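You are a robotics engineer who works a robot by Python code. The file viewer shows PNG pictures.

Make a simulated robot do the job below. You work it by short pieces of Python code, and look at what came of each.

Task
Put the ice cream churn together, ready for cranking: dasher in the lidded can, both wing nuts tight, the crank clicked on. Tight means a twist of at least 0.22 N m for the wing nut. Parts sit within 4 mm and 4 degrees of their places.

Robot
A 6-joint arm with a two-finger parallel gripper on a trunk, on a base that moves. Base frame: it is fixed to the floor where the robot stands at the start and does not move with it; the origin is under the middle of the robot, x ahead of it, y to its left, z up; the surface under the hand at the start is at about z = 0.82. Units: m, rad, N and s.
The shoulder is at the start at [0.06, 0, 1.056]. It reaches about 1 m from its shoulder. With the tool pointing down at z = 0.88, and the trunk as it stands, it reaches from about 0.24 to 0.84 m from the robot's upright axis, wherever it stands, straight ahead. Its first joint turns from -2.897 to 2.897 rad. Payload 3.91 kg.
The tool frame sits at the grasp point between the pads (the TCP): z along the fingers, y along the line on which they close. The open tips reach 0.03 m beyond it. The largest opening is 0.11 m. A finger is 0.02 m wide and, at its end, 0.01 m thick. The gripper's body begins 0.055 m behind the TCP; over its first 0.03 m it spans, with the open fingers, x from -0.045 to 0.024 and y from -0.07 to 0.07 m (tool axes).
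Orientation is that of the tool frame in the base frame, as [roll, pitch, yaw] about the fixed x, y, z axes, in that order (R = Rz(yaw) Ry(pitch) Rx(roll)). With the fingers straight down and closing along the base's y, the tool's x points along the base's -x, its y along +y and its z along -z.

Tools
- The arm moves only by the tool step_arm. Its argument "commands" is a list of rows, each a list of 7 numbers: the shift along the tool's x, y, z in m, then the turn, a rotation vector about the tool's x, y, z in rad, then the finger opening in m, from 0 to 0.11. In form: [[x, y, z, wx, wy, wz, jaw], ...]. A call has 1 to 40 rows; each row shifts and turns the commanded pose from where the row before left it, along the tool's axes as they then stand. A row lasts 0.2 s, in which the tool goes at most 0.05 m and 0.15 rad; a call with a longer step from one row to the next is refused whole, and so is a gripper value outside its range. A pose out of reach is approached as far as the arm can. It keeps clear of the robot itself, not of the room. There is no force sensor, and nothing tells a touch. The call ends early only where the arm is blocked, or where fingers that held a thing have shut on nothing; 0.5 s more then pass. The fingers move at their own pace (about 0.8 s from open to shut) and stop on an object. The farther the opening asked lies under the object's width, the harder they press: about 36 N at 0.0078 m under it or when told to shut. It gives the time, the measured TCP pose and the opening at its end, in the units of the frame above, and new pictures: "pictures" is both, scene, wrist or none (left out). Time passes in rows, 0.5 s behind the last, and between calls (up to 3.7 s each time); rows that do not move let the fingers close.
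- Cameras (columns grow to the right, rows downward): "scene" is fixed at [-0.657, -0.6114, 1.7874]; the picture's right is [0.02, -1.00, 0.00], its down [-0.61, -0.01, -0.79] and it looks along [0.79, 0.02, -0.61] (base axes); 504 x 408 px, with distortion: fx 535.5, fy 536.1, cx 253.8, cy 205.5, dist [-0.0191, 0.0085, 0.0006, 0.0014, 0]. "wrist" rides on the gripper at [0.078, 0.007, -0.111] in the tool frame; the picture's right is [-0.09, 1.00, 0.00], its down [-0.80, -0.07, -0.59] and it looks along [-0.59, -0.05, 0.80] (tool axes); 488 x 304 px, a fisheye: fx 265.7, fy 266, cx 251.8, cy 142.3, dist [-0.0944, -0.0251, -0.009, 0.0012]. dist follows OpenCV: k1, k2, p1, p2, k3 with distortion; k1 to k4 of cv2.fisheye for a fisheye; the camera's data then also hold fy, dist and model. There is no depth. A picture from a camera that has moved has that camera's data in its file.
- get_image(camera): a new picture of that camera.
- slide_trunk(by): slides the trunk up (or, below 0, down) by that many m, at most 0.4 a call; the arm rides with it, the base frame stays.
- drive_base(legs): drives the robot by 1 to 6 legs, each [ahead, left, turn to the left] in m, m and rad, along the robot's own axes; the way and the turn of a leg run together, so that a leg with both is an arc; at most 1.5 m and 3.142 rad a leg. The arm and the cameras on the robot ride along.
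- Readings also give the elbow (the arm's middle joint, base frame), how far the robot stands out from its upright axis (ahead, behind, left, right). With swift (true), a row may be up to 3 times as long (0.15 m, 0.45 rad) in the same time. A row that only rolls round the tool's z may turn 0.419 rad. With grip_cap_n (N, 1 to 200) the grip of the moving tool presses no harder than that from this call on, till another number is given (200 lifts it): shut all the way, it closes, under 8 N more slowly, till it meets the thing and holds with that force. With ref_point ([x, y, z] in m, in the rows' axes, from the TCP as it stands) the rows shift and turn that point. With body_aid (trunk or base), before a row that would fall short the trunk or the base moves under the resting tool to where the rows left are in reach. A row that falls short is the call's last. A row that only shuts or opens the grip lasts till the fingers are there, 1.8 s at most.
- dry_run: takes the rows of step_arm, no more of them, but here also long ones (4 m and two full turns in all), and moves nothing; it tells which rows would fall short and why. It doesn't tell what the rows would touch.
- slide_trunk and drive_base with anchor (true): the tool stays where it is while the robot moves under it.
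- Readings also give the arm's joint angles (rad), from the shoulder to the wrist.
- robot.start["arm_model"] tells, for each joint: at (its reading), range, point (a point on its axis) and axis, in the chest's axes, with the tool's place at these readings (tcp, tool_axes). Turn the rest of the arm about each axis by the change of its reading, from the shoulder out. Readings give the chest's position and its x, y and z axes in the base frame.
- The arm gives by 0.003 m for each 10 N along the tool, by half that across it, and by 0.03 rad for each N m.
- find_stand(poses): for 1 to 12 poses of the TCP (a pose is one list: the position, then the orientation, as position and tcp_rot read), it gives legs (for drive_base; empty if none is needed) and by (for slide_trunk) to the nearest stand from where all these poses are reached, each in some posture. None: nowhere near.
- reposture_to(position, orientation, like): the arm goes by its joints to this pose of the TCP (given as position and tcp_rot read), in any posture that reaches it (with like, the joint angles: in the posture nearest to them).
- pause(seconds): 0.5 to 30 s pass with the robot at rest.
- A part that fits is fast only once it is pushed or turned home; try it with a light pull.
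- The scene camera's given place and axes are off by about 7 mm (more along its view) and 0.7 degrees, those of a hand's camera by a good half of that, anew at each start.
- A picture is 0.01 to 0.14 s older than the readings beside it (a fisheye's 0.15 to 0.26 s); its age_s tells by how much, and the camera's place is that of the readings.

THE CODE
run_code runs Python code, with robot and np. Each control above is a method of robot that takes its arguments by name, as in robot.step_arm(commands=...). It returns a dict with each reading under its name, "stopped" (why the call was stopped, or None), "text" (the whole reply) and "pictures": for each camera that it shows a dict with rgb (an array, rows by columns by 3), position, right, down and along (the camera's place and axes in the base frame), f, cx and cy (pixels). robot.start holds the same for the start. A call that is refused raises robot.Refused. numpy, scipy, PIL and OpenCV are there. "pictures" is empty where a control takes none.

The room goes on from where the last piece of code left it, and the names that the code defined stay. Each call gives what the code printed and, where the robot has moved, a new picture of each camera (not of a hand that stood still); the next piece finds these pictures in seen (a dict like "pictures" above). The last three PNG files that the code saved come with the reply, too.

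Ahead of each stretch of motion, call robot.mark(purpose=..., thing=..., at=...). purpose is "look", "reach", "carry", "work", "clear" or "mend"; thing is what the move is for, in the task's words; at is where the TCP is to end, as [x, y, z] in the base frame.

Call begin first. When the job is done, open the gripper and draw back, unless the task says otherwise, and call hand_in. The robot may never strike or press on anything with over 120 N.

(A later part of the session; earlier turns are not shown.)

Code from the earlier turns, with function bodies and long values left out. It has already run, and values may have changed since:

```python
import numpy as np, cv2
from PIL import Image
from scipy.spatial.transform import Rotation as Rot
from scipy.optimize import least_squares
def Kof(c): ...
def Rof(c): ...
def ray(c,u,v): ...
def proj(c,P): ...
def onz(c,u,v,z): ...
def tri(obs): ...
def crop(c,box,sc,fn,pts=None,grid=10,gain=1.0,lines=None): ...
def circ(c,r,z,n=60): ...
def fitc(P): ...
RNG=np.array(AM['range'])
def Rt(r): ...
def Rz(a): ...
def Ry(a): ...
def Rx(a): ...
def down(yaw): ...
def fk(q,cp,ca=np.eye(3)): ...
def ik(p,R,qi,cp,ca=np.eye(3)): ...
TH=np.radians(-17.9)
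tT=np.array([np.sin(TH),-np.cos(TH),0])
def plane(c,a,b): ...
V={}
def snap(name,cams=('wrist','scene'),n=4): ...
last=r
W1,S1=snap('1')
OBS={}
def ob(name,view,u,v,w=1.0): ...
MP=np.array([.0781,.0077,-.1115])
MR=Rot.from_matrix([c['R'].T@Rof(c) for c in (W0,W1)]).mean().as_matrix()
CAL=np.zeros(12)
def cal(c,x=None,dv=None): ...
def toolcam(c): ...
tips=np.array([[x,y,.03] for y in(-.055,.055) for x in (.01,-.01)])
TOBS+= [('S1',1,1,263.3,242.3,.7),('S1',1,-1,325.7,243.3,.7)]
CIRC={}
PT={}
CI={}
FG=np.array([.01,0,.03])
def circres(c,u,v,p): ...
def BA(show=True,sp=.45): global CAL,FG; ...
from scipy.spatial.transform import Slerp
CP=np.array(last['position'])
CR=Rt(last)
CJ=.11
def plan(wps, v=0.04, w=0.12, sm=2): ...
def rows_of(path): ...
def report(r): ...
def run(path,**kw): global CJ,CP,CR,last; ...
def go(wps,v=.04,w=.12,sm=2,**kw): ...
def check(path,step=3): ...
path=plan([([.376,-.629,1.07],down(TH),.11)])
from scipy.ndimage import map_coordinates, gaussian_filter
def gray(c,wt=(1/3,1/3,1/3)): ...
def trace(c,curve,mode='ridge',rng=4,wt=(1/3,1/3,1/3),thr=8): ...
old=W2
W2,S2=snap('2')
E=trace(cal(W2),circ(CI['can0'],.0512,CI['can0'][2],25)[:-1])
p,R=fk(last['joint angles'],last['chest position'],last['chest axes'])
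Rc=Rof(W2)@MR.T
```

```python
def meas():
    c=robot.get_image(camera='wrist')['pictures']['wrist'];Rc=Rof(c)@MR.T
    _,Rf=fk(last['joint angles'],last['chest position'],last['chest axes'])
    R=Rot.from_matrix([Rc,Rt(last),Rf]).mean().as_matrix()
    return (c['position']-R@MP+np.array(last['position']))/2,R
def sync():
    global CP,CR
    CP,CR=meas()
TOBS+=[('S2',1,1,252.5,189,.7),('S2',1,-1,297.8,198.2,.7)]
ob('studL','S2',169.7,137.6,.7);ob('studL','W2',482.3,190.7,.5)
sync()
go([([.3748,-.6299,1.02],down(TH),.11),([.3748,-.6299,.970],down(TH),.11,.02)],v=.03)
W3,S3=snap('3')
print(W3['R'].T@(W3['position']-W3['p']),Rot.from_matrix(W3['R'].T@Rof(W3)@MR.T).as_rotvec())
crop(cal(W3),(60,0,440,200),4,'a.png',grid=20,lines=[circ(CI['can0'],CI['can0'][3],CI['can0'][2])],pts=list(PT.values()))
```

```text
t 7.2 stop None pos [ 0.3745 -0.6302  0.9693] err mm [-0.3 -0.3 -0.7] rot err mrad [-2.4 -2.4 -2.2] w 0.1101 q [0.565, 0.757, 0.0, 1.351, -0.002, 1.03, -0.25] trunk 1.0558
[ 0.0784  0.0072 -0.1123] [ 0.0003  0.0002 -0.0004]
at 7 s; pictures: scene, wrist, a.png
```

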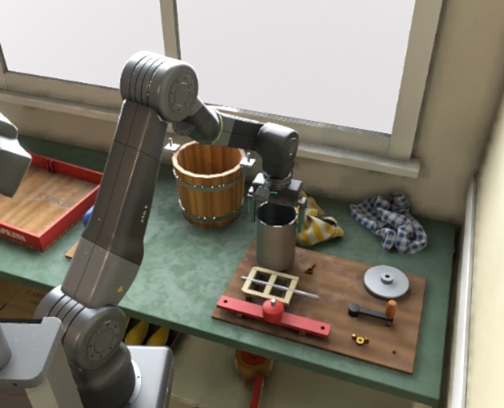

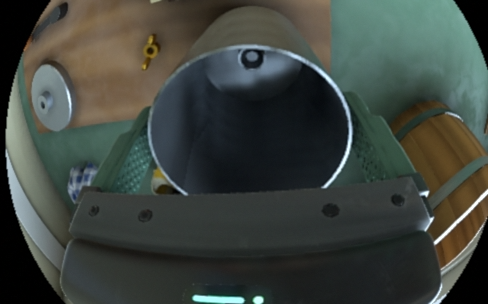

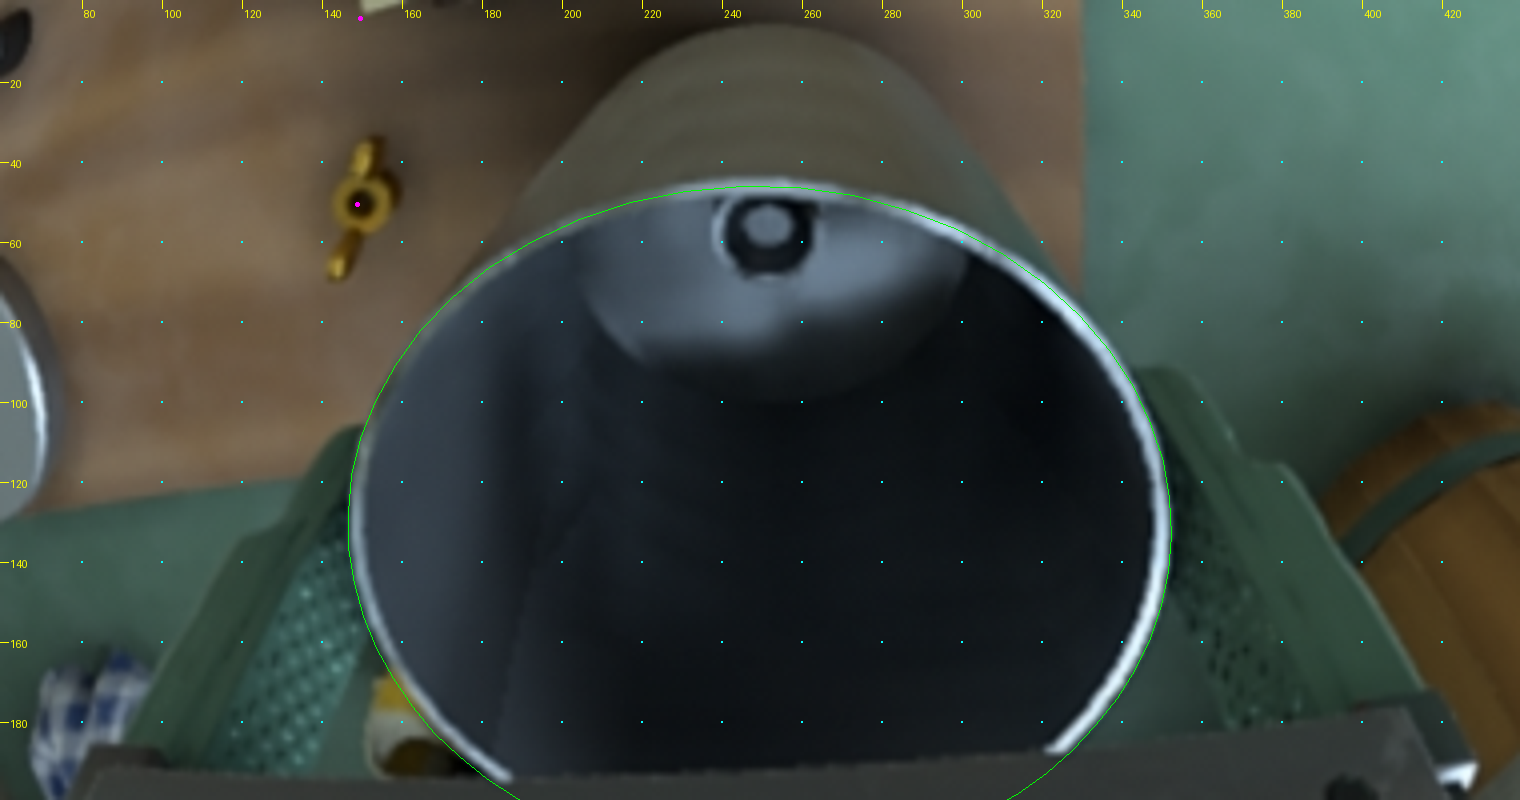

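```python
def blob(c,u,v,r=3,sgn=-1,wt=(1/3,1/3,1/3)):
    g=sgn*gray(c,wt);G=gaussian_filter(g,r*.55)-gaussian_filter(g,r*.9)
    U,Vv=np.meshgrid(np.arange(u-2.5,u+2.5,.05),np.arange(v-2.5,v+2.5,.05));m=map_coordinates(G,[Vv,U],order=3);i=m.argmax();return round(U.flat[i],2),round(Vv.flat[i],2)
E=trace(cal(W3),circ(CI['can0'],.0503,CI['can0'][2],31)[:-1]);E=E[E[:,1]<183];print(len(E))
CIRC['can0']['obs']+= [('W3',*p,.7) for p in E]
print(blob(W3,150,50.5),blob(W3,43.5,104));ob('nutA','W3',*blob(W3,150,50.5));ob('lidhole','W3',*blob(W3,43.5,104))
BA()
print(meas())
```

```text
20
(np.float64(149.6), np.float64(50.45)) (np.float64(42.6), np.float64(105.35))
holeL [ 0.1991 -0.5131  0.85  ] S0:0.3,-0.0 W0:0.1,-0.0 W1:0.1,-0.0
holeR [ 0.1269 -0.7348  0.8487] S0:-0.0,-0.0 W0:0.0,-0.0 W1:-0.0,0.0
post [ 0.1637 -0.6239  0.8945] S0:0.2,0.1 W0:-0.0,0.2 W1:0.2,-0.1
dtip [ 0.2782 -0.5445  0.8513] S0:-0.3,-0.1 W0:-0.1,0.1 W1:-0.2,-0.1
dtop [ 0.2171 -0.7317  0.8511] S0:0.1,0.4 W0:-0.3,0.3 W1:0.3,0.0
lidhole [ 0.2855 -0.9048  0.8562] S0:0.1,0.0 W0:-0.2,0.2 W2:0.4,0.1 W3:-0.3,-0.2
nutA [ 0.3231 -0.7184  0.8374] S0:0.0,-0.1 W0:-0.2,-0.1 W1:-0.2,0.0 W2:0.1,-0.2 W3:0.0,0.1
nutB [ 0.1059 -0.8172  0.8348] S0:-0.2,0.1 W0:0.0,0.7 W1:-0.0,-0.1
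bNL [ 0.1736 -0.4806  0.8257] S0:0.3,0.2 W0:0.0,-0.0 W1:0.2,0.1
bNR [ 0.0313 -0.9195  0.8231] S0:-0.3,0.2 W0:-0.2,0.0 W1:-0.2,0.2
bFR [ 0.3146 -1.0131  0.8252] S0:0.3,-0.4 W0:-0.2,0.1 W2:0.4,-0.4
hub [ 0.1909 -0.8126  0.8469] S0:-0.3,-0.0 W0:0.2,-0.3 W1:-0.4,0.2
dc1 [ 0.2803 -0.6879  0.8536] S0:0.0,-0.0 W0:-0.0,0.1 W1:0.0,-0.1
dc2 [ 0.192  -0.6601  0.8523] S0:0.1,-0.2 W0:0.2,-0.3 W1:-0.1,0.1
studL [ 0.6281 -0.3355  1.0384] S2:0.1,-0.5 W2:-0.3,-0.6
can0 [ 0.3757 -0.6303  0.9759  0.0512] rms 0.44
tips W0:0.3,-0.2 W0:-0.6,0.4 W0:-0.1,0.1 W0:-0.2,-0.1 S1:-0.5,-0.4 S1:0.0,-0.2 S2:-0.5,0.1 S2:-0.4,0.3
CAL [ 0.0017 -0.0016  0.0038  0.0014 -0.0009 -0.0076 -0.0096 -0.0028 -0.0052 -0.0004 -0.0035 -0.0034] 
sd  [0.0005 0.0007 0.0017 0.0026 0.0023 0.0021 0.0034 0.0033 0.0046 0.0027 0.0029 0.0031] FG [0.0096 0.0016 0.0298] cost 23.868802215672147 119 pt sd [0.0015 0.0009 0.0024]
(array([ 0.3742, -0.6304,  0.9697]), array([[-0.951 ,  0.309 ,  0.0018],
       [ 0.309 ,  0.951 , -0.0028],
       [-0.0026, -0.0021, -1.    ]]))
at 7 s; pictures: none, as the robot has not moved
```

```python
old=W3;W3,S3=snap('3');print(old['noise'],W3['noise'],old['position'],W3['position'],abs(old['rgb'].astype(float)-W3['rgb']).mean())
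for v in ('W2','W3','S0'):
    print(v,V[v].get('dv'),np.round([circres(cal(V[v]),o[1],o[2],CI['can0']) for o in CIRC['can0']['obs'] if o[0]==v],1))
```

```text
2.774567068069984 1.9661246105887873 [ 0.3019 -0.5988  1.0814] [ 0.3019 -0.5988  1.0814] 2.2030014200460166
W2 [ 0.0002 -0.0001  0.0011  0.0001  0.0004  0.0001] [-0.1 -0.1 -0.2 -0.2 -0.1 -0.4  0.1 -0.2 -0.1 -0.2 -0.2 -0.1 -0.2 -0.3  0.2 -0.2 -0.2 -0.2 -0.2 -0.3 -0.   0.1  0.  -0. ]
W3 None [ 1.3  1.1  1.1  1.   0.7  1.   1.1  0.9  0.2  0.9  0.2  0.9  0.3  1.4 -2.1  0.3  0.8  0.7  0.8  1. ]
S0 None [0.  0.4 0.2 0.2 0.1 0.  0.4 0.3]
at 7 s; pictures: none, as the robot has not moved
```

```python
E2=trace(cal(W3),circ(CI['can0'],.0508,CI['can0'][2],31)[:-1],rng=2.5);E2=E2[E2[:,1]<183]
print(np.round([circres(cal(W3),*p,CI['can0']) for p in E2],1))
print(blob(W3,150,50.5),blob(W3,43,105),old['rgb'].mean(),W3['rgb'].mean())
for i in range(4):
    g=robot.get_image(camera='wrist')['pictures']['wrist'];print(g['rgb'].mean(),g['age_s'],blob(g,150,50.5))
CIRC['can0']['obs']=[o for o in CIRC['can0']['obs'] if o[0]!='W3']+[('W3',*p,.7) for p in E2]
BA(show=['nutA','lidhole','studL','holeL']);print([V[v]['dv'] for v in ('W0','W1','W2','W3')])
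```

```text
[1.1 1.  1.3 1.1 0.9 0.9 1.  0.9 0.3 0.9 0.3 0.7 0.2 1.2 0.5 0.8 0.8 0.8 0.8]
(np.float64(149.6), np.float64(50.45)) (np.float64(42.6), np.float64(105.35)) 59.62705816796088 61.819732797670405
68.36442604975554 0.23 (np.float64(149.6), np.float64(50.45))
61.630008358498706 0.23 (np.float64(149.6), np.float64(50.45))
63.966343561259706 0.23 (np.float64(149.6), np.float64(50.45))
59.44677973109002 0.23 (np.float64(149.6), np.float64(50.45))
holeL [ 0.1989 -0.513   0.8501] S0:0.3,-0.0 W0:0.1,-0.0 W1:0.1,-0.0
lidhole [ 0.2854 -0.9048  0.8561] S0:0.1,0.0 W0:-0.2,0.2 W2:0.4,0.1 W3:-0.2,-0.2
nutA [ 0.323  -0.7183  0.8374] S0:0.0,-0.1 W0:-0.2,-0.1 W1:-0.2,0.1 W2:0.1,-0.2 W3:0.0,0.1
studL [ 0.6281 -0.3354  1.0384] S2:0.1,-0.5 W2:-0.3,-0.6
can0 [ 0.3758 -0.6303  0.9758  0.0512] rms 0.24
tips W0:0.3,-0.2 W0:-0.6,0.4 W0:-0.1,0.1 W0:-0.2,-0.1 S1:-0.5,-0.4 S1:0.0,-0.2 S2:-0.5,0.1 S2:-0.4,0.3
CAL [ 0.0016 -0.0015  0.0038  0.002  -0.0006 -0.0076 -0.0095 -0.003  -0.0055 -0.0006 -0.0036 -0.0032] 
sd  [0.0005 0.0007 0.0017 0.0026 0.0023 0.0021 0.0034 0.0033 0.0046 0.0027 0.0029 0.0031] FG [0.0096 0.0016 0.0298] cost 17.984665934962333 118 pt sd [0.0015 0.0009 0.0024]
[array([-0.0001,  0.0002, -0.    , -0.0003, -0.0002, -0.0004]), array([ 0.0001, -0.0002, -0.0001,  0.0004,  0.0001, -0.    ]), array([ 0.0002, -0.0001,  0.0011,  0.0001,  0.0004,  0.0001]), array([ 0.0002,  0.0001, -0.001 , -0.0001, -0.0001,  0.0001])]
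at 7 s; pictures: none, as the robot has not moved
```

```python
def grip(j,**kw): return run([(CP,CR,j)],**kw)
grip(.09)
W4,S4=snap('4')
print(blob(W4,150,50.5),blob(W4,43,105),W4['position'],meas())
E=trace(cal(W4),circ(CI['can0'],.0512,CI['can0'][2],41)[:-1],rng=3);E=E[E[:,1]<183]
def toolcirc(c,E,r,p0):
    tc=cal(toolcam(c));o=least_squares(lambda p:[circres(tc,*e,np.r_[p,r]) for e in E],p0,x_scale=.001,loss='soft_l1',f_scale=.5);return o.x,np.sqrt((o.fun**2).mean())
print(toolcirc(W4,E,.0512,[0,0,-.006]),toolcirc(W3,E2,.0512,[0,0,-.006]))
for z in (1.005,1.01,1.015):
    a,b=onz(cal(S1),170.5,146,z),onz(cal(S1),248.1,161.2,z);print(a,b,(a+b)/2,np.linalg.norm(a-b))
print(np.linalg.norm(PT['holeL']-PT['holeR']))
```

```text
t 8.0 stop None pos [ 0.3746 -0.6301  0.9693] err mm [-0.2 -0.2 -0.7] rot err mrad [-2.1 -1.4 -2.2] w 0.1027 q [0.565, 0.757, 0.0, 1.349, -0.002, 1.031, -0.25] trunk 1.0558
(np.float64(148.15), np.float64(51.65)) (np.float64(41.3), np.float64(106.5)) [ 0.3022 -0.5987  1.0815] (array([ 0.3744, -0.6303,  0.9697]), array([[-0.951 ,  0.3091,  0.0013],
       [ 0.3091,  0.951 , -0.0028],
       [-0.0021, -0.0023, -1.    ]]))
(array([-0.0022, -0.0003, -0.0078]), np.float64(0.3827789416485581)) (array([-0.0022,  0.0006, -0.0046]), np.float64(0.23128549107129912))
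[ 0.6359 -0.3331  1.005 ] [ 0.5624 -0.5552  1.005 ] [ 0.5991 -0.4441  1.005 ] 0.234017911327693
[ 0.6276 -0.3348  1.01  ] [ 0.5546 -0.5555  1.01  ] [ 0.5911 -0.4452  1.01  ] 0.23253322282774808
[ 0.6194 -0.3365  1.015 ] [ 0.5469 -0.5558  1.015 ] [ 0.5831 -0.4462  1.015 ] 0.23104853432780345
0.23316594615283281
at 8 s; pictures: scene, wrist
```

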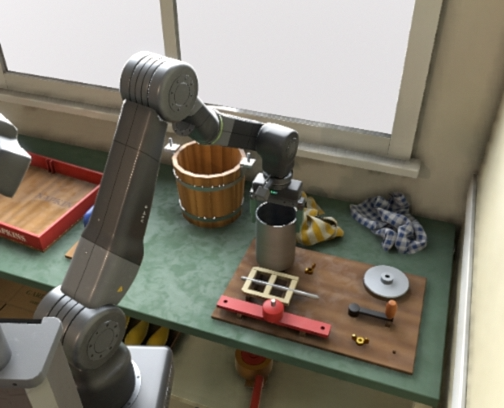

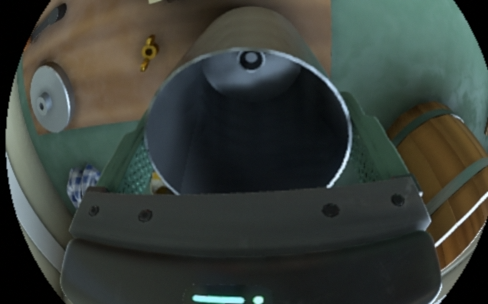

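```python
def BA(show=True,sp=.45):
    global CAL,FG
    names=[k for k in OBS if len(OBS[k])>1]; cn=list(CIRC)
    used={v for k in names for v in OBS[k]}|{o[0] for k in cn for o in CIRC[k]['obs']}|{o[0] for o in TOBS if o[0][0]=='S'}
    vs=sorted(v for v in used if v[0]=='W')
    P0=[tri([(cal(V[v]),*o[:2]) for v,o in OBS[k].items()])[0] for k in names]
    x0=np.r_[CAL,FG,np.ravel([V[v].get('dv',np.zeros(6)) for v in vs]),np.ravel(P0),np.ravel([CI.get(k,CIRC[k]['init']) for k in cn])]
    i1=15+6*len(vs);i2=i1+3*len(names);Ws=[]
    for v in vs:
        Cv=np.diag(np.r_[[.0005]*3,[.0012]*3]**2)
        if 'lag' in V[v]:
            l=np.r_[Rof(V[v]).T@V[v]['lag'][:3],Rof(V[v]).T@V[v]['lag'][3:]];Cv=Cv+np.outer(l,l)
        Ws.append(np.linalg.inv(np.linalg.cholesky(Cv)))
    def f(x,rep=False):
        C={v:cal(V[v],x[:12],x[15+6*vs.index(v):21+6*vs.index(v)] if v in vs else np.zeros(6)) for v in used}
        res=[x[:12]/np.r_[.003,.003,.004,[.006]*3,.006,.006,.01,[.01]*3],(x[12:15]-[.01,0,.03])/[.001,.0015,.001]]+[Ws[i]@x[15+6*i:21+6*i] for i in range(len(vs))]
        PP={k:x[i1+3*i:i1+3*i+3] for i,k in enumerate(names)};PP.update({k:x[i2+4*i:i2+4*i+4] for i,k in enumerate(cn)})
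        for k in names:
            P=PP[k];e=[]
            for v,(a,b,w) in OBS[k].items():
                d=proj(C[v],P)[0]-[a,b];res.append(d*w/sp)
                if rep: e.append('%s:%.1f,%.1f'%(v,*d))
            if rep: PT[k]=P.copy(); (show is True or (show and k in show)) and print(k,P,' '.join(e))
        for k in cn:
            p=PP[k];O=CIRC[k]['obs'];es=[]
            for v in sorted({o[0] for o in O}):
                A=np.array([o[1:] for o in O if o[0]==v]);e=circresv(C[v],A[:,:2],p);res.append(e*A[:,2]/sp);es.append('%s:%.2f'%(v,np.sqrt((e**2).mean())))
            if rep: CI[k]=p.copy(); print(k,p,'rms',*es)
        for g in CONS: res.append(np.atleast_1d(g(PP)))
        e=[]
        for v,sx,sy,a,b,w in TOBS:
            T=np.array([sx*x[12],sy*(V[v]['w']/2+x[13]),x[14]])
            d=(proj(cal(toolcam(V[v]),x[:12]),T) if v[0]=='W' else proj(C[v],V[v]['p']+V[v]['R']@T))[0]-[a,b];res.append(d*w/sp);e.append('%s:%.1f,%.1f'%(v,*d))
        if rep: print('tips',' '.join(e)); print('cons',np.round(np.concatenate([np.atleast_1d(g(PP)) for g in CONS]),1))
        return np.concatenate(res)
    r=least_squares(f,x0,x_scale=.001,loss='soft_l1',f_scale=2.,max_nfev=15,ftol=1e-5);x=r.x;CAL=x[:12].copy();FG=x[12:15].copy()
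    for i,v in enumerate(vs): V[v]['dv']=x[15+6*i:21+6*i]
    f(x,True);sd=np.sqrt(np.diag(np.linalg.inv(r.jac.T@r.jac)))
    print('CAL',CAL,'\nsd ',sd[:12],'FG',FG,'cost',r.cost,len(r.fun)-len(x),'pt sd',sd[i1:i1+3])
    print('dv',{v:np.round(V[v]['dv']*1000,1).tolist() for v in vs[-5:]})
def curveres(Q,E):
    D=E[:,None,:]-Q[None,:-1,:];T=np.diff(Q,axis=0);L=np.linalg.norm(T,axis=1);T=T/np.maximum(L,1e-9)[:,None]
    a=np.clip((D*T).sum(2),0,L);dd=np.linalg.norm(D-a[...,None]*T,axis=2);i=dd.argmin(1);k=np.arange(len(E))
    return np.sign(D[k,i,0]*T[i,1]-D[k,i,1]*T[i,0])*dd[k,i]
def circresv(c,E,p): return curveres(proj(c,circ(p,p[3],p[2],145)),E)
CONS=[lambda P:(P['holeL'][2]-P['holeR'][2])/.0004,lambda P:(P['bNL'][2]-P['bNR'][2])/.0005,lambda P:(P['bNL'][2]-P['bFR'][2])/.0005]
V['W1']['lag']=np.r_[.005*tT,0,0,0];V['W2']['lag']=np.r_[.3,.027,-.113,0,0,TH]*.02;V['W3']['lag']=np.r_[0,0,.005,0,0,0]
ob('nutA','W4',148.15,51.65);ob('lidhole','W4',41.3,106.5)
import time;t=time.time();BA();print(time.time()-t)
print(toolcirc(W4,E,CI['can0'][3],[0,0,-.006]))
for z in (1.005,1.01,1.015):
    a,b=onz(cal(S1),170.5,146,z),onz(cal(S1),248.1,161.2,z);print(a,b,(a+b)/2,np.linalg.norm(a-b))
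print(np.linalg.norm(PT['holeL']-PT['holeR']))
```

```text
holeL [ 0.2009 -0.5137  0.8505] S0:0.2,0.0 W0:0.1,0.0 W1:0.0,-0.0
holeR [ 0.1285 -0.7344  0.8504] S0:-0.1,-0.1 W0:-0.1,-0.0 W1:-0.1,-0.0
post [ 0.1652 -0.624   0.8954] S0:0.1,0.1 W0:-0.1,0.2 W1:0.2,-0.1
dtip [ 0.2796 -0.5451  0.8523] S0:-0.3,-0.1 W0:-0.1,0.1 W1:-0.2,-0.1
dtop [ 0.2184 -0.7315  0.8527] S0:0.1,0.4 W0:-0.3,0.3 W1:0.3,0.0
lidhole [ 0.2865 -0.9035  0.8588] S0:0.1,-0.1 W0:-0.2,0.2 W2:0.3,0.3 W3:-0.2,-0.3 W4:0.0,-0.2
nutA [ 0.324  -0.7184  0.8397] S0:0.2,-0.2 W0:-0.3,-0.1 W1:-0.2,0.1 W2:-0.1,-0.2 W3:0.0,0.1 W4:0.2,-0.1
nutB [ 0.1076 -0.8164  0.8366] S0:-0.2,0.1 W0:-0.0,0.7 W1:-0.0,-0.1
bNL [ 0.1753 -0.4814  0.8268] S0:0.2,0.1 W0:-0.1,0.0 W1:0.3,0.1
bNR [ 0.0326 -0.9175  0.8268] S0:-0.4,0.1 W0:-0.4,0.0 W1:-0.4,0.0
bFR [ 0.3158 -1.0119  0.8268] S0:0.5,-0.2 W0:-0.0,-0.1 W2:0.6,-0.3
hub [ 0.1922 -0.8119  0.8488] S0:-0.2,-0.0 W0:0.2,-0.3 W1:-0.3,0.2
dc1 [ 0.2815 -0.6879  0.8552] S0:0.1,-0.0 W0:-0.0,0.1 W1:0.0,-0.1
dc2 [ 0.1935 -0.6602  0.8535] S0:0.0,-0.2 W0:0.2,-0.3 W1:-0.1,0.1
studL [ 0.63   -0.3358  1.0373] S2:0.1,-0.4 W2:-0.2,-0.4
can0 [ 0.376  -0.6304  0.9775  0.0507] rms S0:0.18 W0:0.10 W1:0.39 W2:0.13 W3:0.24
tips W0:0.3,-0.2 W0:-0.5,0.3 W0:-0.0,0.1 W0:-0.2,-0.1 S1:-0.4,-0.3 S1:0.0,-0.0 S2:-0.4,0.3 S2:-0.5,0.6
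cons [ 0.1  0.1 -0.1]
CAL [ 0.002  -0.0022  0.0051 -0.0021 -0.0032 -0.0079 -0.0093 -0.0001  0.0007  0.0024 -0.0036 -0.0048] 
sd  [0.0005 0.0008 0.0017 0.0029 0.0024 0.0021 0.0033 0.0033 0.005  0.0028 0.0028 0.0029] FG [0.0095 0.001  0.0296] cost 13.884892869897138 125 pt sd [0.0015 0.0009 0.0023]
dv {'W0': [-0.1, 0.3, -0.0, -0.7, -0.4, -0.8], 'W1': [1.0, 0.2, 0.0, 0.1, -0.1, -0.1], 'W2': [0.4, 0.3, 0.9, 0.2, -0.3, 0.6], 'W3': [0.1, 1.6, -2.4, 0.2, 0.0, 0.3], 'W4': [0.2, -0.2, 0.0, 0.3, 0.3, 0.4]}
2.452195167541504
(array([-0.002 , -0.0002, -0.0075]), np.float64(0.39722030141115755))
[ 0.6369 -0.3338  1.005 ] [ 0.564  -0.5553  1.005 ] [ 0.6005 -0.4445  1.005 ] 0.23324250170404678
[ 0.6286 -0.3355  1.01  ] [ 0.5562 -0.5556  1.01  ] [ 0.5924 -0.4455  1.01  ] 0.23175126024485532
[ 0.6204 -0.3372  1.015 ] [ 0.5484 -0.5559  1.015 ] [ 0.5844 -0.4466  1.015 ] 0.2302600187856636
0.23222276217169258
at 8 s; pictures: none, as the robot has not moved
```

```python
def go(wps,v=.04,w=.12,sm=2,hold=1,**kw):
    p=plan(wps,v,w,sm);return run(p+[p[-1]]*hold,**kw)
robot.mark(purpose="carry",thing="can",at=[0.594,-0.445,0.98])
sync()
go([([.3746,-.6302,1.02],None,None,.025),([.39,-.617,1.19],down(TH),None),([.485,-.537,1.195],down(TH),None)])
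W5,S5=snap('5')
crop(cal(W5),(270,20,450,200),8,'a.png',pts=[[.595,-.445,.83],PT['studL']],gain=1.4)
```

```text
t 10.8 stop None pos [ 0.4856 -0.5354  1.1954] err mm [0.6 1.6 0.4] rot err mrad [-2.1 -1.4 -2.2] w 0.1027 q [0.33, 0.658, 0.0, 0.841, -0.002, 1.639, -0.016] trunk 1.0568
at 11 s; pictures: scene, wrist, a.png
```

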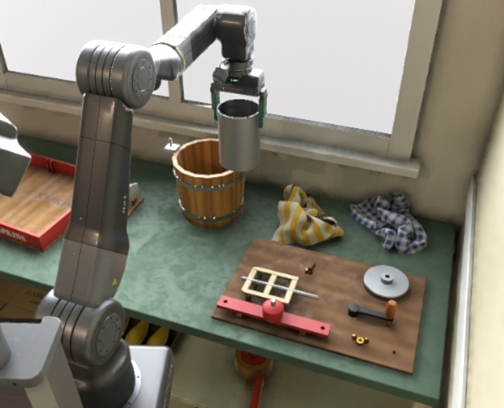

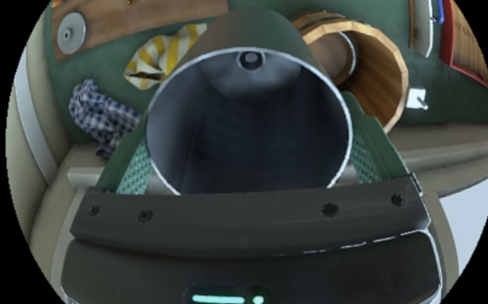

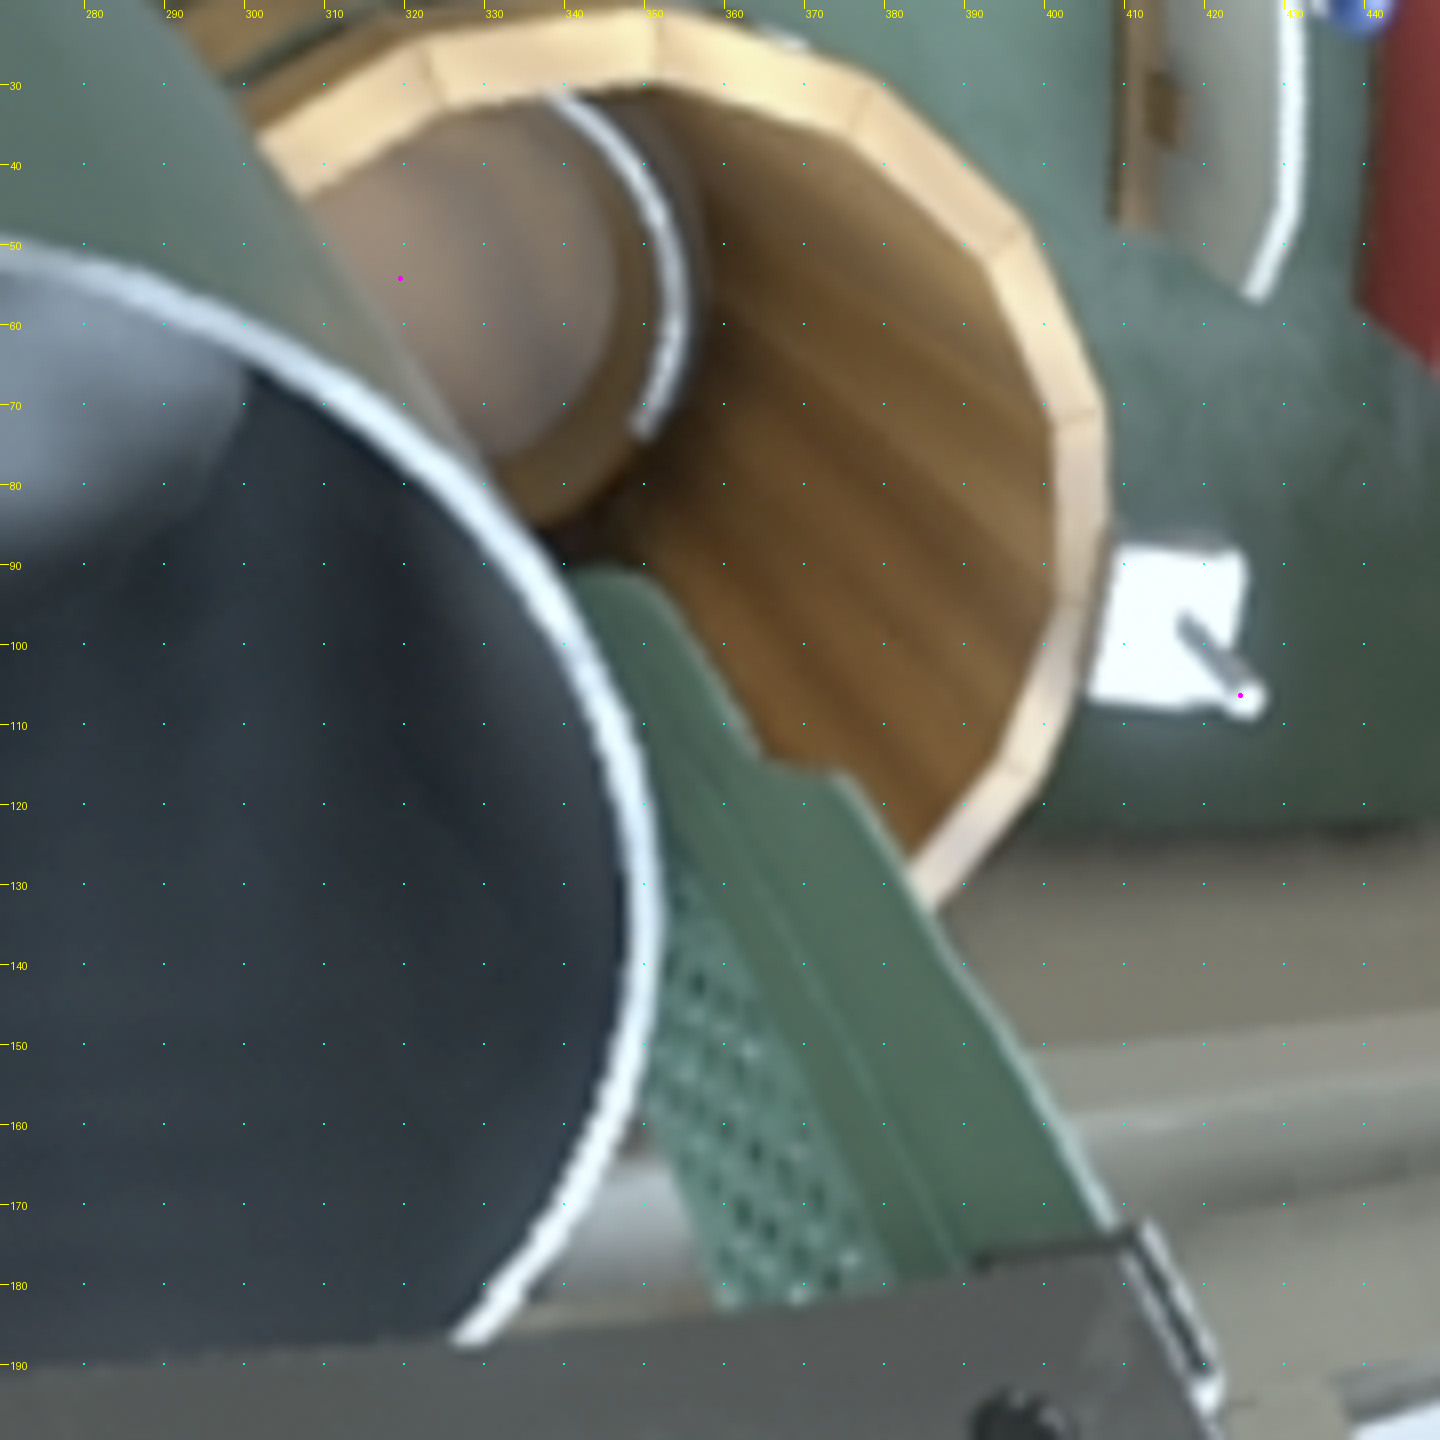

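```python
ob('studL','W5',425.1,106.8);ob('lidhole','W5',*blob(W5,68,37,2.5));print(OBS['lidhole']['W5'],proj(cal(W5),PT['lidhole']))
ob('studR','S1',248.2,152.8,.7)
ob('baseL','W5',417.2,97.4,.5);ob('baseL','S2',170.6,146,.5);ob('baseR','S1',248.1,161.2,.5);ob('baseL','W2',478.3,180,.4)
for z in (.83,.84): print(fitc(np.array([onz(cal(W5),*p,z) for p in [(335,37.5),(342,44),(346,52),(346,61),(343,69),(337,75),(331,77.5)]])))
for z in (.84,.85,.86): print(fitc(np.array([onz(cal(W5),*p,z) for p in [(339,31.7),(346,37),(351,45),(353.7,54),(354,62),(350,73),(343,81.5),(336,85)]])))
sync()
go([([.5935,-.4445,1.175],down(TH),None)],v=.035)
W6,S6=snap('6')
crop(cal(W6),(100,0,420,140),5,'a.png',pts=[[.595,-.445,.83],PT['studL']],gain=1.4)
```

```text
(np.float64(65.85), np.float64(35.05), 1.0) [[64.9884 35.2094]]
(array([ 0.604 , -0.4376]), np.float64(0.04626385262604788), np.float64(0.0004119186428306609))
(array([ 0.5999, -0.439 ]), np.float64(0.045285064402515264), np.float64(0.00040320382351141833))
(array([ 0.6022, -0.441 ]), np.float64(0.06300690846705935), np.float64(0.0005361596366095276))
(array([ 0.5982, -0.4424]), np.float64(0.06164508154195531), np.float64(0.0005245711196190659))
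(array([ 0.5941, -0.4437]), np.float64(0.060283254616861466), np.float64(0.0005129826026285816))
t 13.2 stop None pos [ 0.5936 -0.4442  1.1742] err mm [ 0.1  0.3 -0.8] rot err mrad [-0.9  2.4  7.8] w 0.1027 q [0.148, 0.864, 0.0, 0.546, -0.002, 1.728, 0.157] trunk 1.0568
at 13 s; pictures: scene, wrist, a.png
```

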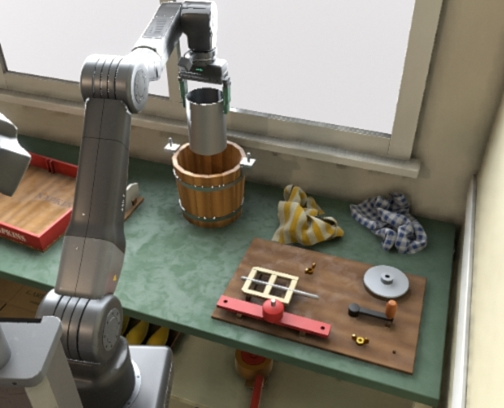

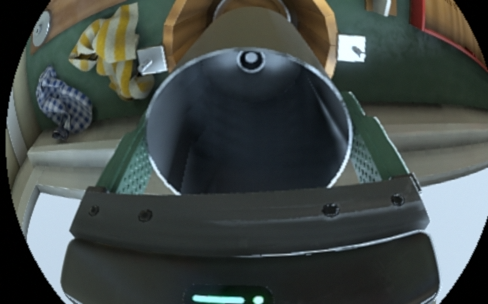

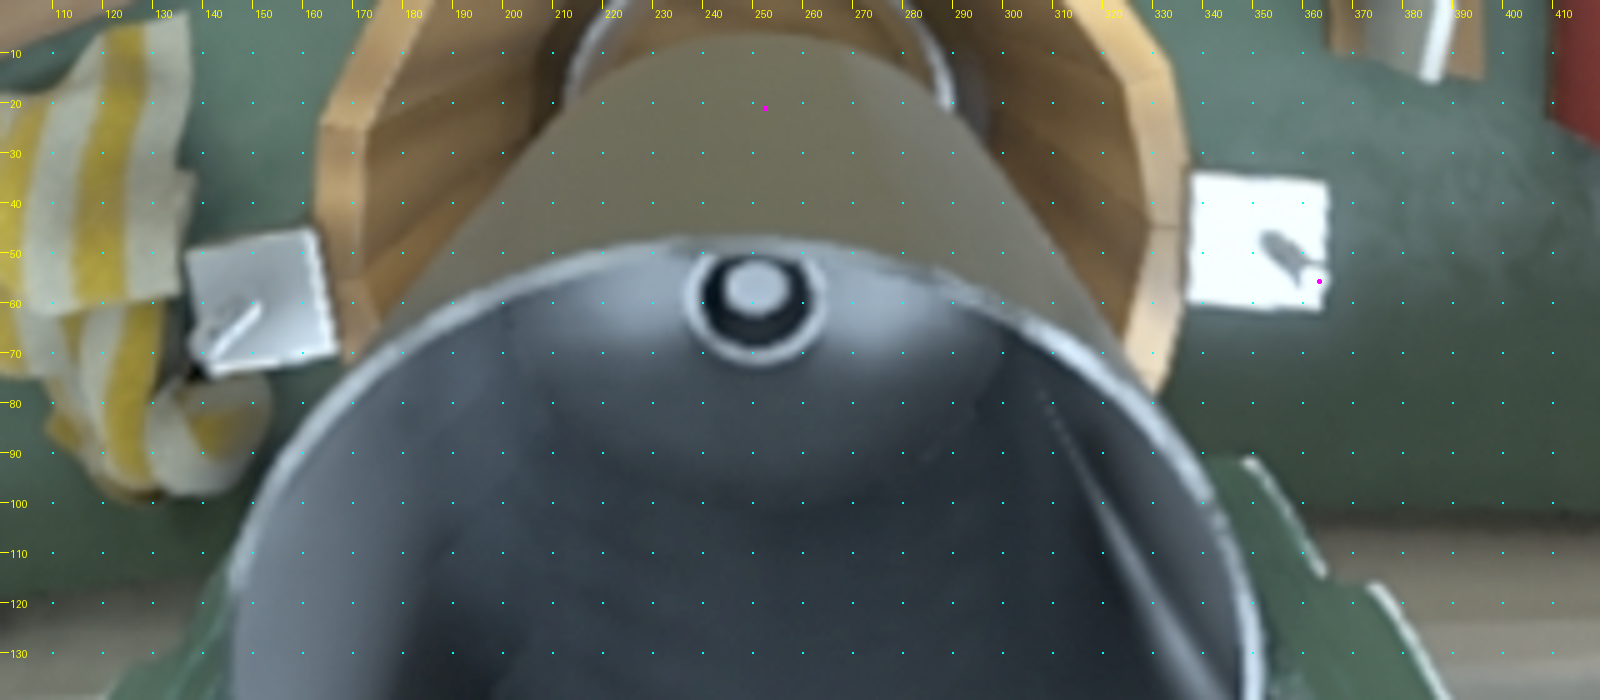

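```python
def multi(items,fn):
    ims=[]
    for c,box,sc,kw in items:
        crop(c,box,sc,'/tmp/_t.bmp',**kw);ims.append(Image.open('/tmp/_t.bmp').copy())
    o=Image.new('RGB',(sum(i.width for i in ims),max(i.height for i in ims)));x=0
    for i in ims:o.paste(i,(x,0));x+=i.width
    o.save(fn)
multi([(W6,(128,35,178,85),15,dict(grid=5)),(W6,(325,25,375,75),15,dict(grid=5))],'a.png')
multi([(S6,(158,130,186,158),25,dict(grid=5)),(S6,(233,145,261,173),25,dict(grid=5))],'b.png')
multi([(W5,(397,78,437,118),16,dict(grid=5)),(W6,(20,0,70,55),13,dict(grid=5))],'c.png')
```

```text
at 13 s; pictures: a.png, b.png, c.png
```

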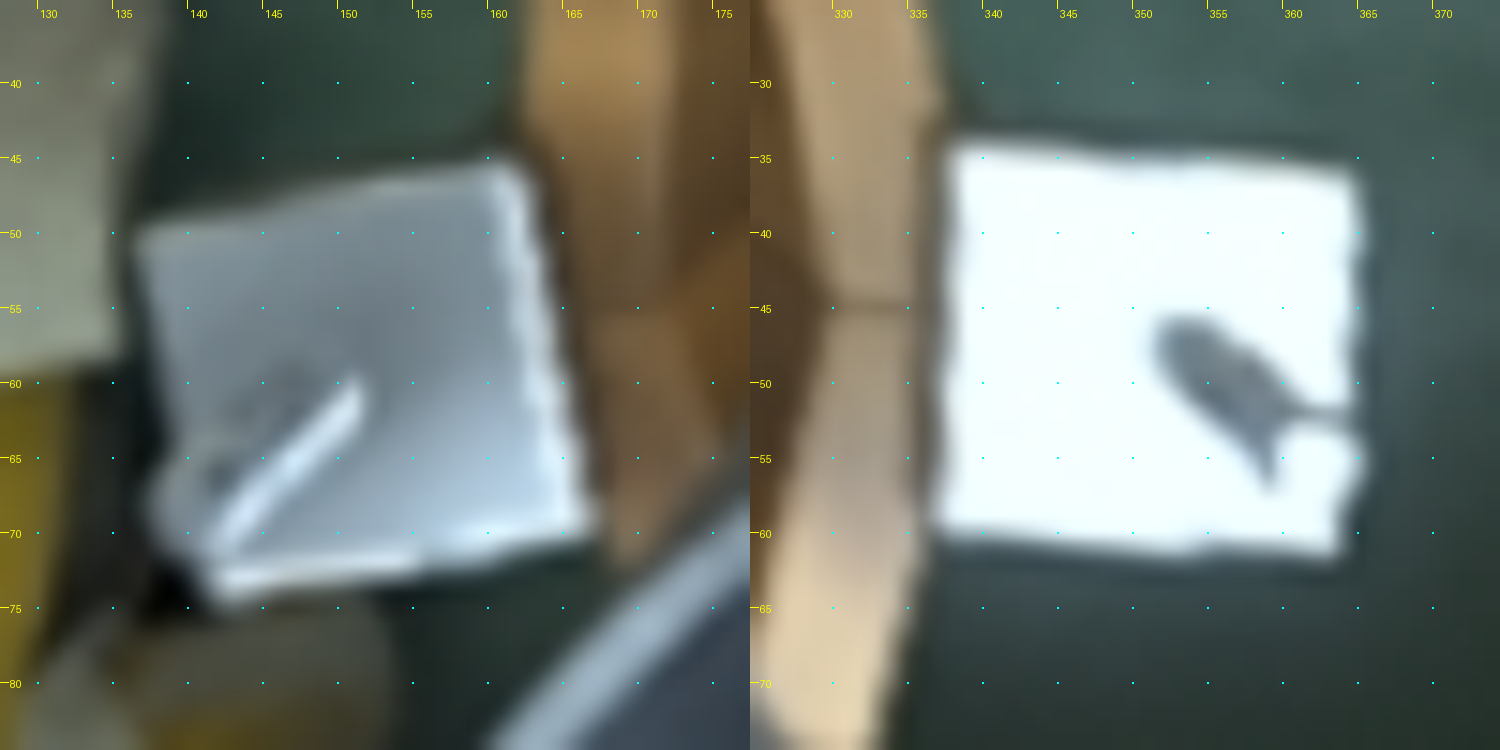

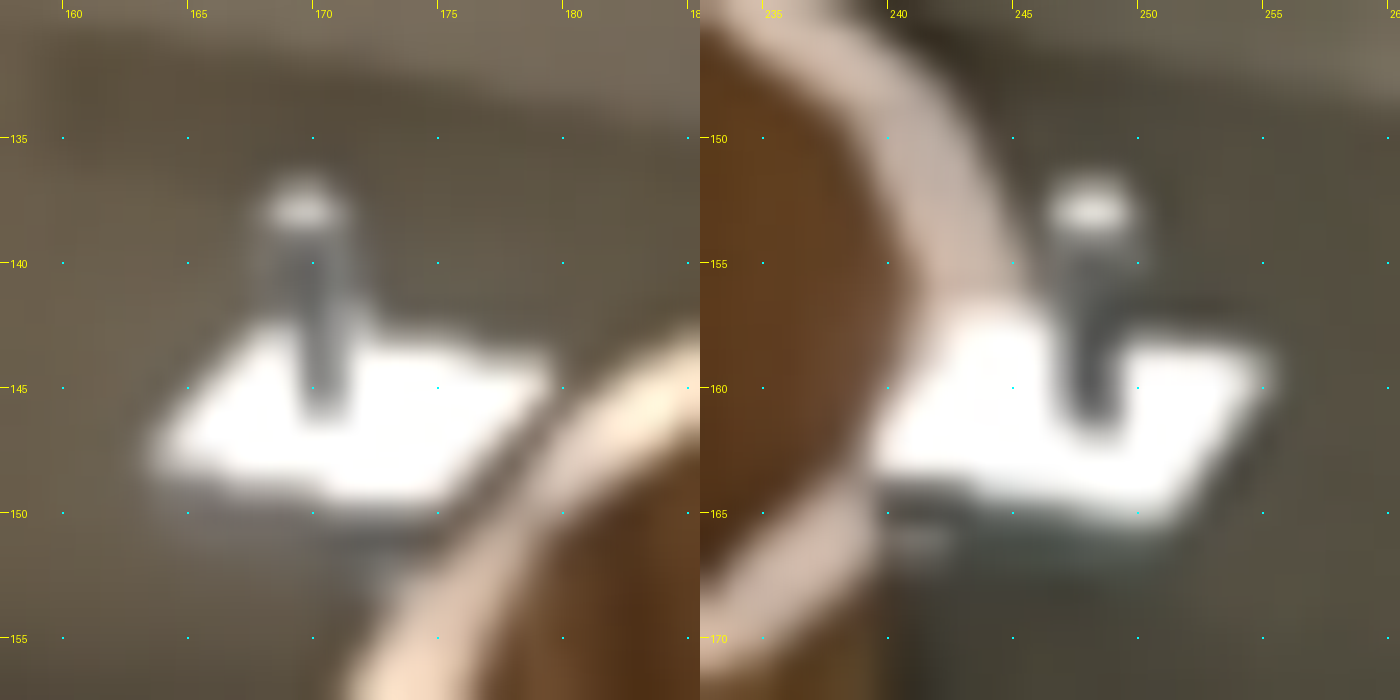

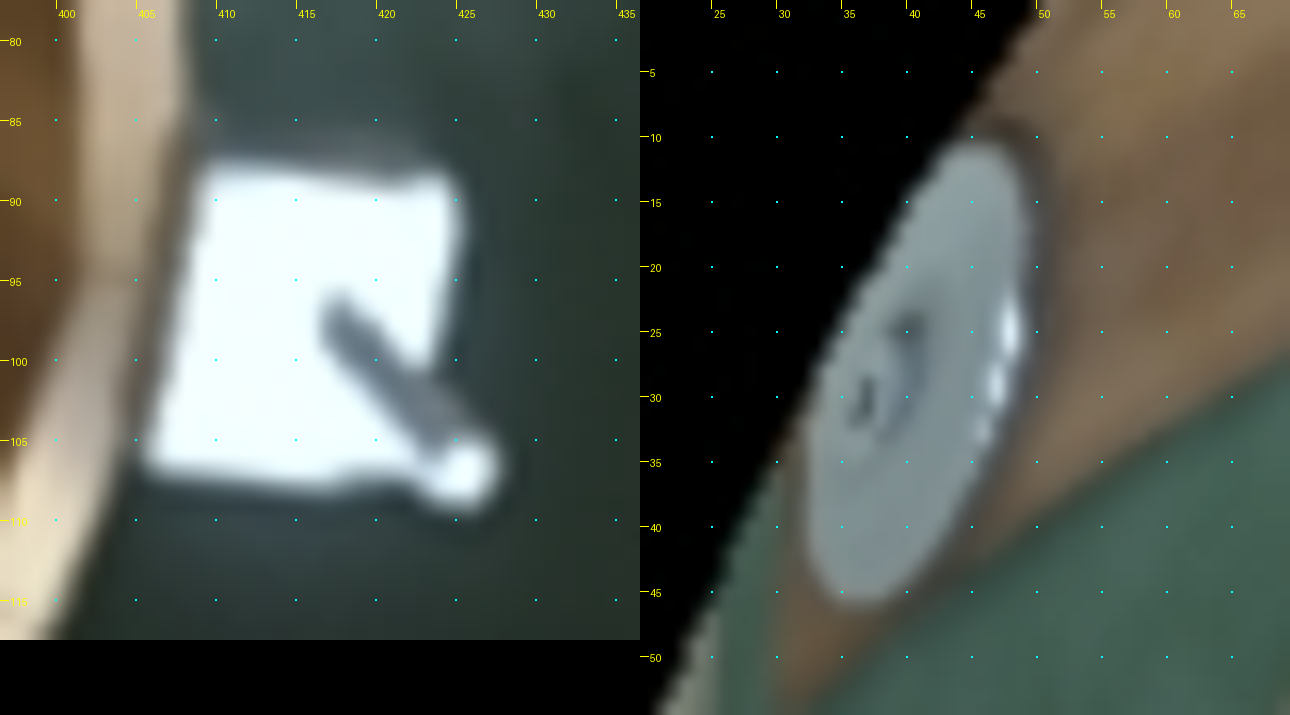

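```python
ob('studL','S2',169.7,137.8,.8);ob('studR','S1',248.1,152.8,.8);ob('studL','W5',425.4,106.9,.8);ob('studL','W6',362.4,55.9,.7);ob('studR','W6',140.4,68.7,.6)
ob('baseL','W6',353.8,47.9,.6);ob('baseL','W5',418,97.5,.6);ob('baseL','S2',170.6,145.6,.6);ob('baseR','S1',248.2,161,.6);ob('baseR','W6',149,60.8,.4)
for k,o in dict(eLni=dict(W6=(337.8,34),W5=(409.3,87.6),S6=(174.8,150)),eLno=dict(W6=(364.8,36.2),W5=(425.3,88.8),S6=(163.3,148),W2=(484,171.5)),eLfi=dict(W6=(337,60),W5=(405.5,107),S6=(180,144),W2=(470.2,189.3)),
   eRni=dict(W6=(162.2,45),S6=(239,163.3)),eRno=dict(W6=(136.3,49.8),S6=(251,165.5)),eRfi=dict(W6=(167.2,70.3),S6=(242.6,156.6)),eRfo=dict(W6=(141.8,74.8),S6=(255.3,158.8))).items():
    for v,p in o.items(): ob(k,v,*p,.6)
ob('lidhole','W6',36.8,30.4,.6)
CONS+=[lambda P:(P['studL'][2]-P['studR'][2])/.0003,lambda P:(P['studL'][:2]-P['baseL'][:2])/.0002,lambda P:(P['studR'][:2]-P['baseR'][:2])/.0002,
 lambda P:np.array([P[k][2]-P['baseL'][2] for k in('baseR','eLni','eLno','eLfi','eRni','eRno','eRfi','eRfo')])/.0004,
 lambda P:(np.linalg.norm(P['studL']-P['studR'])-np.linalg.norm(P['holeL']-P['holeR']))/.0002]
CIRC['seat']=dict(init=[.595,-.444,.855,.061],obs=[('W5',*p,.6) for p in [(339,31.7),(346,37),(351,45),(353.7,54),(354,62),(350,73)]]+[('W6',*p,.6) for p in [(213.3,18),(216.5,9),(223,1),(279.5,1),(285.5,9),(288.5,19)]])
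BA()
print('tub',(PT['studL']+PT['studR'])/2,(PT['eLni']+PT['eRfi']+PT['eLfi']+PT['eRni'])/4)
tc=cal(toolcam(W6));E=trace(tc,circ([-.002,0],.0507,-.0075,41)[:-1],rng=3);E=E[E[:,1]<183];print(toolcirc(W6,E,CI['can0'][3],[0,0,-.006]),meas())
crop(tc,(130,0,370,200),6,'a.png',lines=[circ([-.002,0],.0507,-.0075),circ([-.002,0],.052,.143),circ([-.002,0],.012,.132)],gain=1.3)
```

```text
holeL [ 0.2006 -0.5142  0.8515] S0:0.2,0.1 W0:-0.0,0.0 W1:0.1,-0.0
holeR [ 0.1285 -0.734   0.8515] S0:-0.1,-0.1 W0:0.1,-0.0 W1:-0.1,-0.0
post [ 0.1651 -0.6239  0.8963] S0:0.1,0.1 W0:-0.1,0.2 W1:0.2,-0.1
dtip [ 0.2793 -0.5454  0.8531] S0:-0.3,0.0 W0:-0.1,0.1 W1:-0.1,-0.1
dtop [ 0.2181 -0.7312  0.854 ] S0:0.1,0.4 W0:-0.3,0.2 W1:0.3,0.0
lidhole [ 0.2864 -0.9029  0.8598] S0:0.1,-0.1 W0:0.0,0.2 W2:0.3,0.3 W3:-0.1,-0.3 W4:0.0,-0.2 W5:-0.2,-0.1 W6:-0.1,0.2
nutA [ 0.3239 -0.7185  0.8402] S0:0.2,-0.1 W0:-0.1,-0.0 W1:-0.2,0.2 W2:-0.1,-0.2 W3:0.1,0.1 W4:0.1,-0.0
nutB [ 0.1076 -0.8159  0.838 ] S0:-0.2,0.0 W0:0.1,0.7 W1:-0.0,-0.1
bNL [ 0.1751 -0.4819  0.8281] S0:0.2,0.1 W0:-0.2,0.0 W1:0.5,0.1
bNR [ 0.0328 -0.9169  0.8281] S0:-0.3,0.0 W0:-0.3,-0.0 W1:-0.3,0.0
bFR [ 0.3154 -1.0111  0.8282] S0:0.6,-0.2 W0:0.1,-0.1 W2:0.6,-0.3
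hub [ 0.1919 -0.8114  0.8503] S0:-0.2,-0.1 W0:0.3,-0.4 W1:-0.4,0.2
dc1 [ 0.281  -0.6878  0.8564] S0:0.1,-0.0 W0:-0.0,0.1 W1:0.1,-0.1
dc2 [ 0.1933 -0.6601  0.8547] S0:0.0,-0.2 W0:0.2,-0.3 W1:-0.2,0.1
studL [ 0.6301 -0.3363  1.0362] S2:0.1,-0.2 W2:-0.0,-0.3 W5:-0.1,-0.2 W6:0.3,-0.3
studR [ 0.5567 -0.5557  1.0362] S1:-0.0,-0.0 W6:-0.2,0.2
baseL [ 0.6301 -0.3363  1.0101] W5:-0.8,0.2 S2:0.1,0.1 W2:-0.3,-0.1 W6:0.5,0.4
baseR [ 0.5567 -0.5557  1.0102] S1:-0.1,0.1 W6:-0.3,-0.2
eLni [ 0.6086 -0.3506  1.0102] W6:0.1,0.0 W5:-0.3,-0.1 S6:-0.1,-0.2
eLno [ 0.6191 -0.3187  1.0102] W6:0.4,-0.0 W5:-0.3,-0.2 S6:0.5,-0.4 W2:-0.3,-0.2
eLfi [ 0.6383 -0.3606  1.0102] W6:0.0,0.3 W5:-0.0,-0.3 S6:-0.3,0.3 W2:-0.4,-0.1
eRni [ 0.548  -0.5316  1.0101] W6:-0.1,-0.1 S6:-0.1,-0.6
eRno [ 0.5367 -0.5634  1.0101] W6:-0.2,0.0 S6:-0.3,-0.3
eRfi [ 0.5781 -0.5409  1.0102] W6:0.1,-0.1 S6:0.3,0.1
eRfo [ 0.568  -0.5736  1.0101] W6:-0.2,0.1 S6:-0.4,0.1
can0 [ 0.3761 -0.6304  0.9774  0.0505] rms S0:0.18 W0:0.21 W1:0.34 W2:0.14 W3:0.26
seat [ 0.5927 -0.447   0.8608  0.0605] rms W5:0.21 W6:0.27
tips W0:0.3,-0.2 W0:-0.5,0.2 W0:0.0,0.2 W0:-0.1,-0.0 S1:-0.3,-0.3 S1:0.0,-0.0 S2:-0.3,0.4 S2:-0.5,0.6
cons [ 0.   0.  -0.1  0.1  0.2 -0.1 -0.  -0.   0.   0.   0.   0.1 -0.1 -0.1  0.1 -0.  -0.1]
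CAL [ 0.0026 -0.0021  0.0057 -0.0013 -0.0063 -0.0091 -0.0092  0.0008  0.0032  0.0032 -0.0036 -0.005 ] 
sd  [0.0004 0.0008 0.0017 0.0026 0.0022 0.0018 0.003  0.003  0.0042 0.0025 0.0024 0.0023] FG [0.0095 0.0008 0.0296] cost 21.53269066129324 179 pt sd [0.0014 0.0008 0.0022]
dv {'W2': [0.6, 0.3, 1.2, 0.4, -0.5, 0.8], 'W3': [-0.0, 1.7, -2.5, 0.2, 0.0, 0.5], 'W4': [0.1, -0.2, 0.0, 0.3, 0.2, 0.4], 'W5': [-0.5, -0.2, 0.2, 0.2, -1.4, -0.5], 'W6': [0.4, 0.2, -0.3, -0.0, 0.6, 0.2]}
tub [ 0.5934 -0.446   1.0362] [ 0.5933 -0.4459  1.0102]
(array([-0.0021, -0.0001, -0.0074]), np.float64(0.8425599567460502)) (array([ 0.5932, -0.4444,  1.1741]), array([[-0.9537,  0.3008,  0.0001],
       [ 0.3008,  0.9537, -0.002 ],
       [-0.0007, -0.0018, -1.    ]]))
at 13 s; pictures: a.png
```

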